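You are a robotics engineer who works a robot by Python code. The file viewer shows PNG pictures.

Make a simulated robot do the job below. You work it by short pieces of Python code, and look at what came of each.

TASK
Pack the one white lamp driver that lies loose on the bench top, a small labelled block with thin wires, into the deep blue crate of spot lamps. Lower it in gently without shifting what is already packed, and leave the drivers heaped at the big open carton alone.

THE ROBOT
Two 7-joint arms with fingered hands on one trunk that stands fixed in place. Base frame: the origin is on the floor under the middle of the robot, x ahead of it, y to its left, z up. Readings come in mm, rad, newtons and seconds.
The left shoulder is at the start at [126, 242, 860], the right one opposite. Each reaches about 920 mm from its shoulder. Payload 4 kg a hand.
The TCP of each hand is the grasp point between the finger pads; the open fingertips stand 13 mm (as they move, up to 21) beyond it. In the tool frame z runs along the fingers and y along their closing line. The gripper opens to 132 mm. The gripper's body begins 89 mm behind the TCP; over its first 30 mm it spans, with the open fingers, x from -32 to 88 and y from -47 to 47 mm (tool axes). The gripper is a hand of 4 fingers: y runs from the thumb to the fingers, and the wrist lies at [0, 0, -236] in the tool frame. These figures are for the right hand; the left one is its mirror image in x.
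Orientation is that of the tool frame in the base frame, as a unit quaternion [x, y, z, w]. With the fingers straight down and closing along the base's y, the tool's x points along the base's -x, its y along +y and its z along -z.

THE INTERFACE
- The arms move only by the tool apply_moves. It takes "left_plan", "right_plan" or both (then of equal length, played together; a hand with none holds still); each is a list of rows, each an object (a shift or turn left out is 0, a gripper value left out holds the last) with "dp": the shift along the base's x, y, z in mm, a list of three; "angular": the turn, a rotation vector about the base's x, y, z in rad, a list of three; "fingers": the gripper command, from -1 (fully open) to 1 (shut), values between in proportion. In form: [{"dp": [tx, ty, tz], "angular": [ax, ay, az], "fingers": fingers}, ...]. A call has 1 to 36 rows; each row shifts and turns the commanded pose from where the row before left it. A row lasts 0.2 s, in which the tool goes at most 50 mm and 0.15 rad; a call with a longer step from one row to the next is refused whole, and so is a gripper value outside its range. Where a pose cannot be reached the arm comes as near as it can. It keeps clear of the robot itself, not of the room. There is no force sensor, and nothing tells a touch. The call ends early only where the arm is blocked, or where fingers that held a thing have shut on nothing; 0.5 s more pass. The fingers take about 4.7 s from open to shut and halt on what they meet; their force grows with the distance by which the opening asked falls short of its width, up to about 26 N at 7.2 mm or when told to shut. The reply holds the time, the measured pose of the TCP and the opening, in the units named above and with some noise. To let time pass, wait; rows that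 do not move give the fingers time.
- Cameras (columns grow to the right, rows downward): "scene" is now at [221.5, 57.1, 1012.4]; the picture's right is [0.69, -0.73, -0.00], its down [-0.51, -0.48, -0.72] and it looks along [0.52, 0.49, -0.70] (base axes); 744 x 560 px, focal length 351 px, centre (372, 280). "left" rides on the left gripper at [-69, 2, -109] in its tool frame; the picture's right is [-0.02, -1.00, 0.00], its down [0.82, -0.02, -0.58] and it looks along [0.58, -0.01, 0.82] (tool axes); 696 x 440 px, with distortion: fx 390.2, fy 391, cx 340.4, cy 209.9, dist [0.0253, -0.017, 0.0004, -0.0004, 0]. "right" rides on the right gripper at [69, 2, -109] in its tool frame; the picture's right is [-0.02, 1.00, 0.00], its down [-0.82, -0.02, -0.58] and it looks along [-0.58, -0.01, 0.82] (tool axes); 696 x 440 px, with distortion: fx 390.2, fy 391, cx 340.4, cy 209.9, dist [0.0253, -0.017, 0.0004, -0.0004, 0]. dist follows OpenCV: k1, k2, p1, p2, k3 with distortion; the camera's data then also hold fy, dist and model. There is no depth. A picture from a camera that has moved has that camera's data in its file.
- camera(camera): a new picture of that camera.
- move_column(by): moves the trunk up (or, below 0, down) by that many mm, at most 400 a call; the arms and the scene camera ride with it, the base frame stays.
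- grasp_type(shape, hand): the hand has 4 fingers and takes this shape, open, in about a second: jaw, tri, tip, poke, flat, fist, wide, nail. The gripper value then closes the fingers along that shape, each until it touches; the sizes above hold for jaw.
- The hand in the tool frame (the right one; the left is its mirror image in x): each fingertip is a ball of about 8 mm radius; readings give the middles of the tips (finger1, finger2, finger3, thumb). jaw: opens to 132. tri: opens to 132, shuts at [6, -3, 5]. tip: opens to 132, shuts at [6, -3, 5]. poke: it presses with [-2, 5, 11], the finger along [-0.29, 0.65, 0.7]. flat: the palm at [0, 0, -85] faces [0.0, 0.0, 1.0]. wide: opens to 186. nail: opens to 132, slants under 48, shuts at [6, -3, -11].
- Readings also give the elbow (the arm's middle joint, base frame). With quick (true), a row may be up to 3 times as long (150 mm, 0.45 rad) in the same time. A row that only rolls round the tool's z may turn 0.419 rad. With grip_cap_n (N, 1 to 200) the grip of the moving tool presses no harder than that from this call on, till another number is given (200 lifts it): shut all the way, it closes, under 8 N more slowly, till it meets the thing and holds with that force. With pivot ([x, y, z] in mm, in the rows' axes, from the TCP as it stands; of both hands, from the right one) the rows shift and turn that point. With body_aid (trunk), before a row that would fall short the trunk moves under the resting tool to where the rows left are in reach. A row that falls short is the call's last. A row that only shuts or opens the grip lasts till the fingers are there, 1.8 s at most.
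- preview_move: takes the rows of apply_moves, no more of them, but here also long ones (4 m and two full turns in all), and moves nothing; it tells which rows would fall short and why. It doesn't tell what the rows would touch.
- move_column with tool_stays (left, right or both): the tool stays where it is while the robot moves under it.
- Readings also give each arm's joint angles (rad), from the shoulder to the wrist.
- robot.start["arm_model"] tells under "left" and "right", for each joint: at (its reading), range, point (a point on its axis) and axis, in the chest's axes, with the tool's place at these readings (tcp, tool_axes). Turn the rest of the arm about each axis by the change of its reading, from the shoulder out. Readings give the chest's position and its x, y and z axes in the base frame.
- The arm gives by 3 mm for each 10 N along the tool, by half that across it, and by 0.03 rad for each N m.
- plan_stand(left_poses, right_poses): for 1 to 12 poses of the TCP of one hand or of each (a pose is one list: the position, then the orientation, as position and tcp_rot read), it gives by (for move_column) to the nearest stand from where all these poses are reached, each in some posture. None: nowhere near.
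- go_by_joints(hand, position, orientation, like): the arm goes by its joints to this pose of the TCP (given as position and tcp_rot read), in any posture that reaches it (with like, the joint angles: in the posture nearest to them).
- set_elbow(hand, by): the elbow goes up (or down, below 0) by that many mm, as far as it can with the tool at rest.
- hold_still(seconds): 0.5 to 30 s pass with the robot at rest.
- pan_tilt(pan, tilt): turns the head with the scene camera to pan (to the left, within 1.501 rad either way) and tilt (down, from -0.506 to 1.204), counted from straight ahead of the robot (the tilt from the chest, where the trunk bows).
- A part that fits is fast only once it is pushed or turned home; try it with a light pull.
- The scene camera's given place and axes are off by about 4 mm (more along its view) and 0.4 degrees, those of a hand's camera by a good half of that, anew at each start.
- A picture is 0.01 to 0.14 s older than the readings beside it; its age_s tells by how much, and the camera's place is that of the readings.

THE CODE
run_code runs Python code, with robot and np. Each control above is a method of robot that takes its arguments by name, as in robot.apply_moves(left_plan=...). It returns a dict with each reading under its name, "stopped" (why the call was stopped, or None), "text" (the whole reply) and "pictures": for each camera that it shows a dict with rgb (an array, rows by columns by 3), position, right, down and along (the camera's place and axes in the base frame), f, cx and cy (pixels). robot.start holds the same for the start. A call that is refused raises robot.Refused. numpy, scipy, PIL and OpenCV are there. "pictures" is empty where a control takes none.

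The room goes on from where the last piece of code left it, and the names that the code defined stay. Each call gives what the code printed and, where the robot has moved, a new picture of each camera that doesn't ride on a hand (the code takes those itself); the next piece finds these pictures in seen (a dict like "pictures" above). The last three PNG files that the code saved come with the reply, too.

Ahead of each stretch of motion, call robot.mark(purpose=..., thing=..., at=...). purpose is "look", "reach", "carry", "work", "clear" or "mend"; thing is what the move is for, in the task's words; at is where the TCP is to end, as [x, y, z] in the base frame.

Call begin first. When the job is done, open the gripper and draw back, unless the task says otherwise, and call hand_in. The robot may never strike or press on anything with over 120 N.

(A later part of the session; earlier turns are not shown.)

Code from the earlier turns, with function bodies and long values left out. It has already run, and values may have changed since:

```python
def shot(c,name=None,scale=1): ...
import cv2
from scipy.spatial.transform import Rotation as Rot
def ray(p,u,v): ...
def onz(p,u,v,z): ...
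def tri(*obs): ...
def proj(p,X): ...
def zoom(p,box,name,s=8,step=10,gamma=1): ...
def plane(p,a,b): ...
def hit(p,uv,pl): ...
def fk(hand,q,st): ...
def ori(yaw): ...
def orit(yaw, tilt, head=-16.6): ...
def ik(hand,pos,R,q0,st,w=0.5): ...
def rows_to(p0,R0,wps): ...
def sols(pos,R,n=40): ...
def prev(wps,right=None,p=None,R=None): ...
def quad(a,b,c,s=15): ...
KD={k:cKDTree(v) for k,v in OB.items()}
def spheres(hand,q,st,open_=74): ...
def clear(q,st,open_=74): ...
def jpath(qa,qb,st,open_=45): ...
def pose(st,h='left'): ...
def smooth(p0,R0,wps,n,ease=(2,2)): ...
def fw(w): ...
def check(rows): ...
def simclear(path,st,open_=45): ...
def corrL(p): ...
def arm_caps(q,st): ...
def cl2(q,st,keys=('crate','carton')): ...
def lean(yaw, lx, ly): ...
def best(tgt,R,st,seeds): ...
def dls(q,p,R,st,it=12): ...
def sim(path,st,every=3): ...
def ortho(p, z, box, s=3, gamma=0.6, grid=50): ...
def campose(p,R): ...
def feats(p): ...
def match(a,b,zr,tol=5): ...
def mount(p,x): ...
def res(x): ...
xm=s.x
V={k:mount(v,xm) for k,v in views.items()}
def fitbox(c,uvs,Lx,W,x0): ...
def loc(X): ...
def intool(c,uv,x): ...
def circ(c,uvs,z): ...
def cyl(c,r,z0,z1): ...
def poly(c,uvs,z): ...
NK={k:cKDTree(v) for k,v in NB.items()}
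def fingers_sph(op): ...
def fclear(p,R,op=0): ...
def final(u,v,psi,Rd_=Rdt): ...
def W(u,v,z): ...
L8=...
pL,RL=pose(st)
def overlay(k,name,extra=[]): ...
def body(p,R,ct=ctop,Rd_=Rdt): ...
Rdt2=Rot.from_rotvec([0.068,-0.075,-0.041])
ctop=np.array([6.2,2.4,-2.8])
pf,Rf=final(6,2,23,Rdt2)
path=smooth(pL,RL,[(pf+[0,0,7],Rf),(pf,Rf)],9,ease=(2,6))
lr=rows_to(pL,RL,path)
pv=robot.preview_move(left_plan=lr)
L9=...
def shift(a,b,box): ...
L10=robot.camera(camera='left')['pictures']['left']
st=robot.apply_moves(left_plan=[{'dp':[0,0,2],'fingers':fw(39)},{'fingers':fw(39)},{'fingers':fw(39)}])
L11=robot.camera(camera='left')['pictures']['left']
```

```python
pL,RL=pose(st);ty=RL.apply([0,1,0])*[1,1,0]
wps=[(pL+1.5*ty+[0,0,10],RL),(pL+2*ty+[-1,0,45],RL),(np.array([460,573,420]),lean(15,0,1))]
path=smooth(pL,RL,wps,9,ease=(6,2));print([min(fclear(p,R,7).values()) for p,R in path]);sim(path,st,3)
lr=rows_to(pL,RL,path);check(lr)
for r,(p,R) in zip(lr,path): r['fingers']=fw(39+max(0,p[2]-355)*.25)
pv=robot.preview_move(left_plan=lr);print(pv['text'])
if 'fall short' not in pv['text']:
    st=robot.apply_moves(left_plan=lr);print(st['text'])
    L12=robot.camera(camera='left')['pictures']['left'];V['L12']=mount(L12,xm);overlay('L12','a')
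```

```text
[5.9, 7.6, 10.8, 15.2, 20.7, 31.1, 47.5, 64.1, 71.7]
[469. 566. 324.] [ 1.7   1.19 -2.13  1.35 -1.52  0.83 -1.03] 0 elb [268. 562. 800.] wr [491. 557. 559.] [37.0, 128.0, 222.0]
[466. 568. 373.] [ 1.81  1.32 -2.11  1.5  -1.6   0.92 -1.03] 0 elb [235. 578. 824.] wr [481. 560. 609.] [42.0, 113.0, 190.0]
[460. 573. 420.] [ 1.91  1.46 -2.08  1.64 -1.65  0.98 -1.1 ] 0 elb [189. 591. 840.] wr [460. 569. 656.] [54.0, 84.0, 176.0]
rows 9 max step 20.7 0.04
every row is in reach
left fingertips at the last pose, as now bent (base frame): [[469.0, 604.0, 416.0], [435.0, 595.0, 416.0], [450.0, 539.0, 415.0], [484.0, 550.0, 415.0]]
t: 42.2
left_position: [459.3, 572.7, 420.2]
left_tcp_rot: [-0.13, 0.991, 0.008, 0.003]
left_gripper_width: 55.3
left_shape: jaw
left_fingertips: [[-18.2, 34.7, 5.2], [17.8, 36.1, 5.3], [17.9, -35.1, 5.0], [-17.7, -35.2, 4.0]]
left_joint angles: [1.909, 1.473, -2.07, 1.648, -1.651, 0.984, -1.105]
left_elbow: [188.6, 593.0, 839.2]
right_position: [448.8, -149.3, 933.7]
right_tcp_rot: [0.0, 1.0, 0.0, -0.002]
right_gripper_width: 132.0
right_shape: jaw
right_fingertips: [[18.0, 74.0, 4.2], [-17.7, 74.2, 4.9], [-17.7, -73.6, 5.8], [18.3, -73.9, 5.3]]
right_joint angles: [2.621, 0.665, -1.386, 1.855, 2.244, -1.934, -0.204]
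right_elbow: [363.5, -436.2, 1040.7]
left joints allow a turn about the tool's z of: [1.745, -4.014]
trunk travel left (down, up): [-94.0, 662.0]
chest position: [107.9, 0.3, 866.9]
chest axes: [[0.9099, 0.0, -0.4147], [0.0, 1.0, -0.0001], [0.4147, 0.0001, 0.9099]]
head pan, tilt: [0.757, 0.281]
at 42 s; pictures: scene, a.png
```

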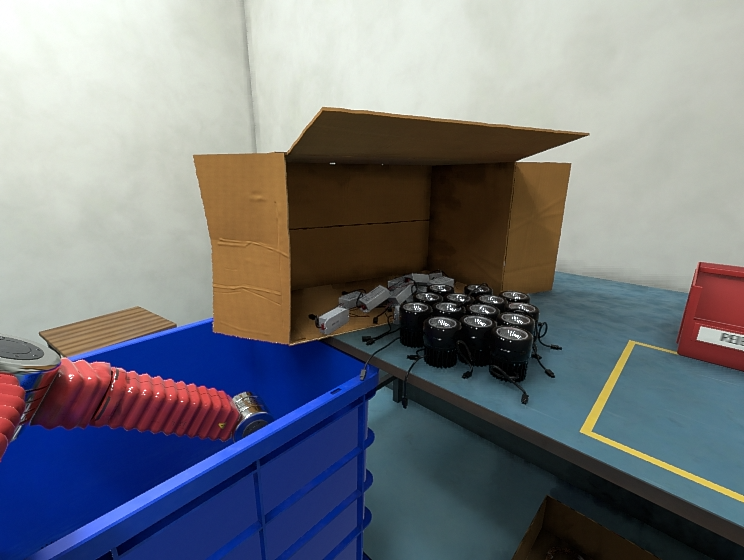

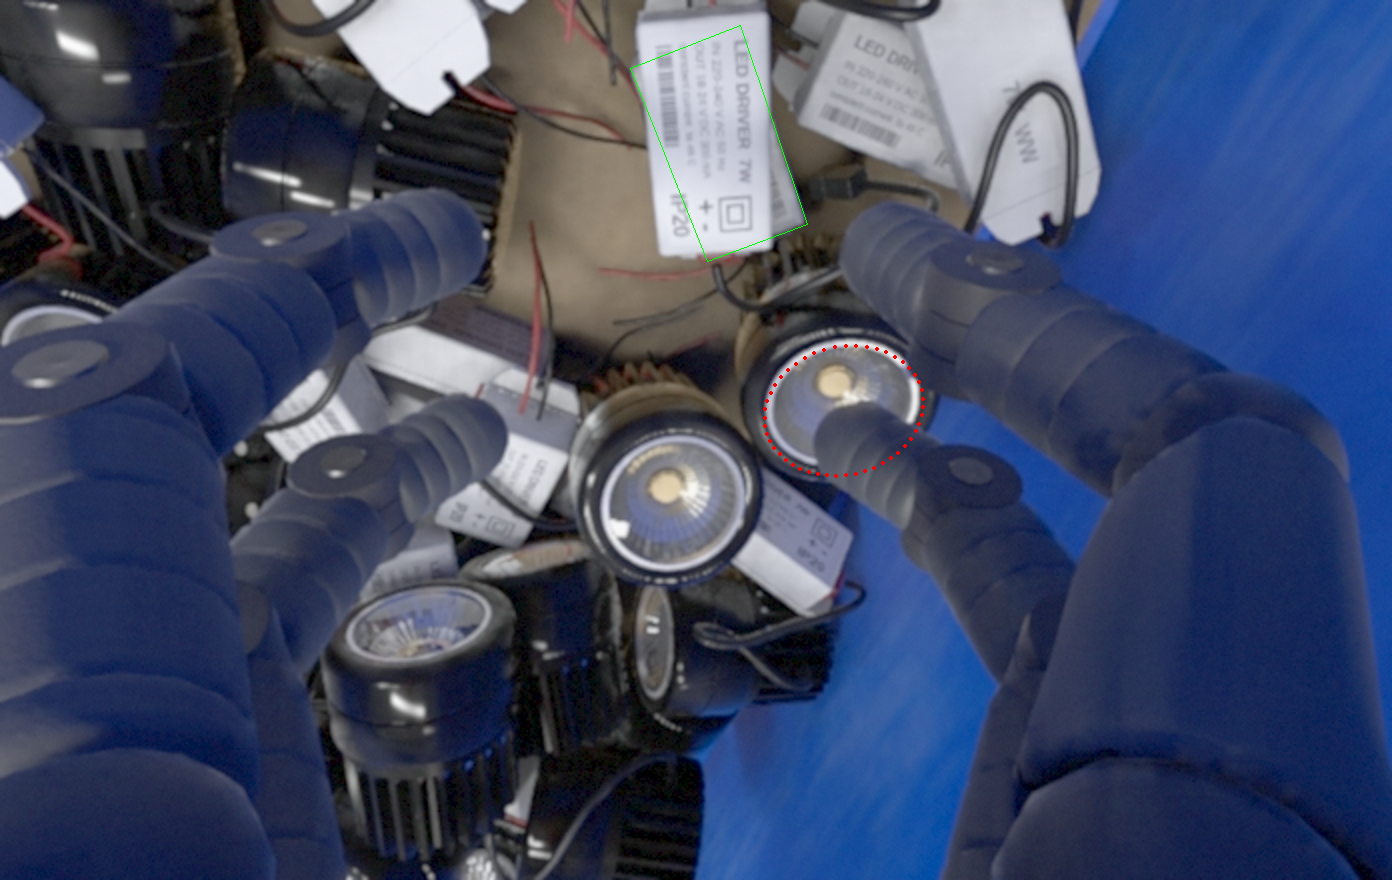

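```python
pL,RL=pose(st)
wps=[([432,576,515],lean(10,2,1)),([420,572,645],lean(5,5,0)),([425,562,760],lean(0,14,0)),([428,535,835],lean(0,22,0))]
path=smooth(pL,RL,wps,17,ease=(3,3));sim(path,st,2)
tipc=min(float(KD[k].query(p+R.apply([[x,y,5] for x in(-18,18) for y in(-74,74)]))[0].min())-8 for p,R in path for k in('crate','carton'));print('tips',tipc)
lr=rows_to(pL,RL,path);check(lr)
for i,r in enumerate(lr): r['fingers']=fw(min(132,55+(i+1)*5.2))
pv=robot.preview_move(left_plan=lr);print(pv['text'])
q=np.array(st['left_joint angles']);mc=1e9
for p,R in path: q,e=dls(q,p,R,st);mc=min(mc,*cl2(q,st).values())
print(mc)
if 'fall short' not in pv['text'] and tipc>20 and mc>25:
    robot.mark(purpose='clear',thing='deep blue crate',at=[428,535,835])
    st=robot.apply_moves(left_plan=lr);print(st['text'])
    L13=robot.camera(camera='left')['pictures']['left'];V['L13']=mount(L13,xm);overlay('L13','a');zoom(L13,(200,30,440,200),'b',5,20,.6)
```

```text
[451. 574. 444.] [ 1.95  1.53 -2.05  1.71 -1.67  1.04 -1.12] 0 elb [165. 595. 844.] wr [448. 570. 680.] [57.0, 70.0, 173.0]
[435. 576. 498.] [ 2.03  1.66 -1.96  1.83 -1.69  1.2  -1.19] 0 elb [122. 597. 848.] wr [428. 572. 734.] [59.0, 52.0, 171.0]
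[426. 575. 555.] [ 2.1   1.75 -1.86  1.91 -1.67  1.36 -1.25] 0 elb [ 92. 596. 848.] wr [414. 573. 791.] [58.0, 57.0, 178.0]
[421. 573. 613.] [ 2.17  1.8  -1.74  1.96 -1.62  1.51 -1.3 ] 0 elb [ 76. 594. 846.] wr [403. 572. 849.] [50.0, 40.0, 173.0]
[420. 571. 672.] [ 2.24  1.82 -1.62  1.98 -1.57  1.64 -1.34] 0 elb [ 70. 593. 845.] wr [391. 570. 906.] [47.0, 32.0, 166.0]
[423. 566. 730.] [ 2.31  1.82 -1.51  2.   -1.53  1.73 -1.37] 0 elb [ 71. 593. 845.] wr [376. 566. 961.] [50.0, 43.0, 164.0]
[426. 556. 786.] [ 2.38  1.8  -1.41  2.   -1.48  1.8  -1.35] 0 elb [ 78. 594. 847.] wr [ 358.  556. 1013.] [53.0, 58.0, 172.0]
[428. 538. 828.] [ 2.43  1.76 -1.33  2.03 -1.45  1.84 -1.29] 0 elb [ 87. 595. 851.] wr [ 342.  538. 1048.] [55.0, 73.0, 166.0]
[428. 535. 835.] [ 2.44  1.76 -1.32  2.03 -1.44  1.85 -1.28] 0 elb [ 89. 596. 851.] wr [ 339.  535. 1054.] [55.0, 76.0, 164.0]
tips 33.83565024253687
rows 17 max step 29.3 0.05
every row is in reach
left fingertips at the last pose, as now bent (base frame): [[447.0, 570.0, 837.0], [413.0, 571.0, 824.0], [413.0, 500.0, 824.0], [447.0, 500.0, 837.0]]
28.0
t: 46.1
left_position: [427.5, 536.1, 834.9]
left_tcp_rot: [0.0, 0.982, 0.0, 0.189]
left_gripper_width: 132.0
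left_shape: jaw
left_fingertips: [[-18.3, 74.7, 5.0], [18.1, 73.6, 5.0], [18.0, -74.5, 5.0], [-17.9, -74.3, 5.2]]
left_joint angles: [2.428, 1.759, -1.3, 2.032, -1.435, 1.857, -1.279]
left_elbow: [86.0, 595.8, 852.4]
right_position: [448.9, -149.3, 933.6]
right_tcp_rot: [0.0, 1.0, 0.0, -0.001]
right_gripper_width: 132.0
right_shape: jaw
right_fingertips: [[18.0, 74.0, 4.2], [-17.7, 74.2, 4.9], [-17.7, -73.6, 5.8], [18.3, -73.9, 5.3]]
right_joint angles: [2.621, 0.665, -1.386, 1.855, 2.244, -1.934, -0.204]
right_elbow: [365.5, -435.2, 1040.0]
left joints allow a turn about the tool's z of: [1.571, -4.189]
trunk travel left (down, up): [-94.0, 662.0]
chest position: [108.5, 0.0, 865.9]
chest axes: [[0.9098, 0.0, -0.4151], [0.0, 1.0, -0.0001], [0.4151, 0.0, 0.9098]]
head pan, tilt: [0.757, 0.281]
at 46 s; pictures: scene, a.png, b.png
```

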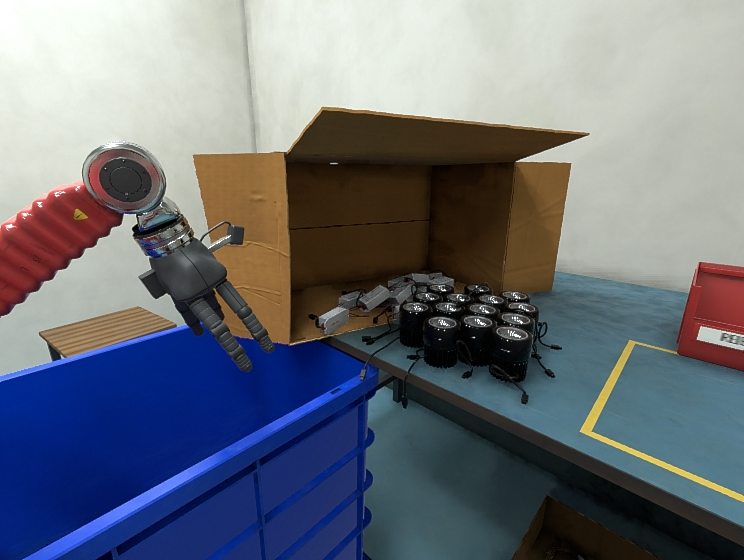

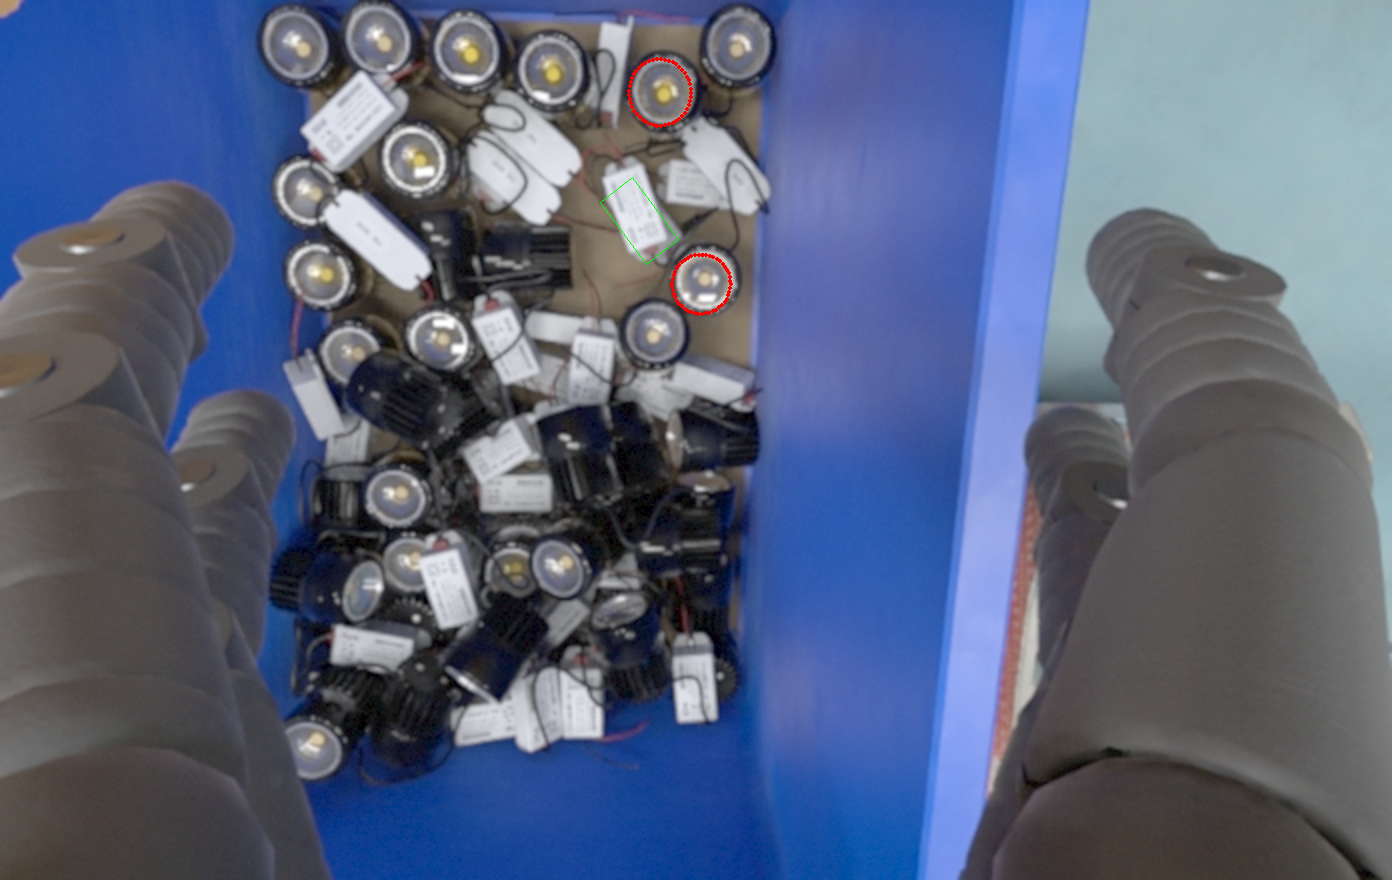

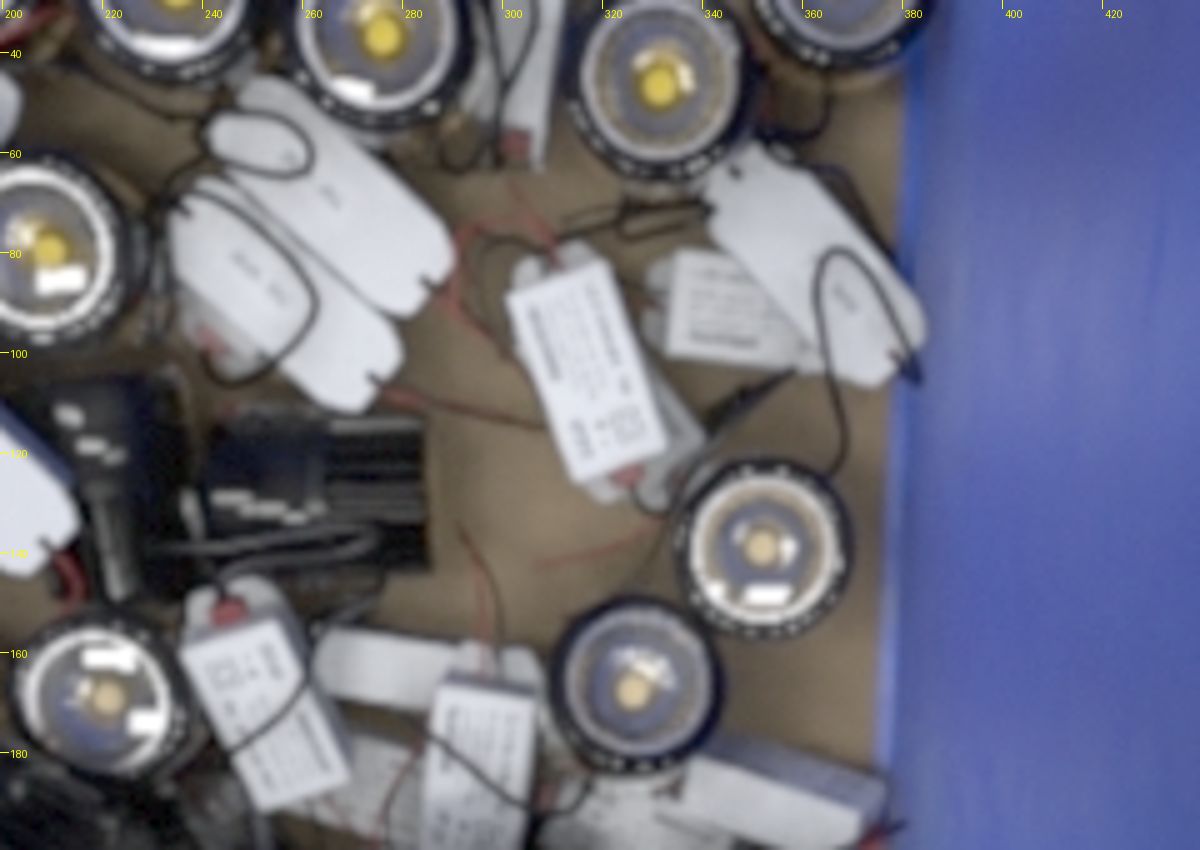

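Request:
hand_in()

```text
Handed in.
```

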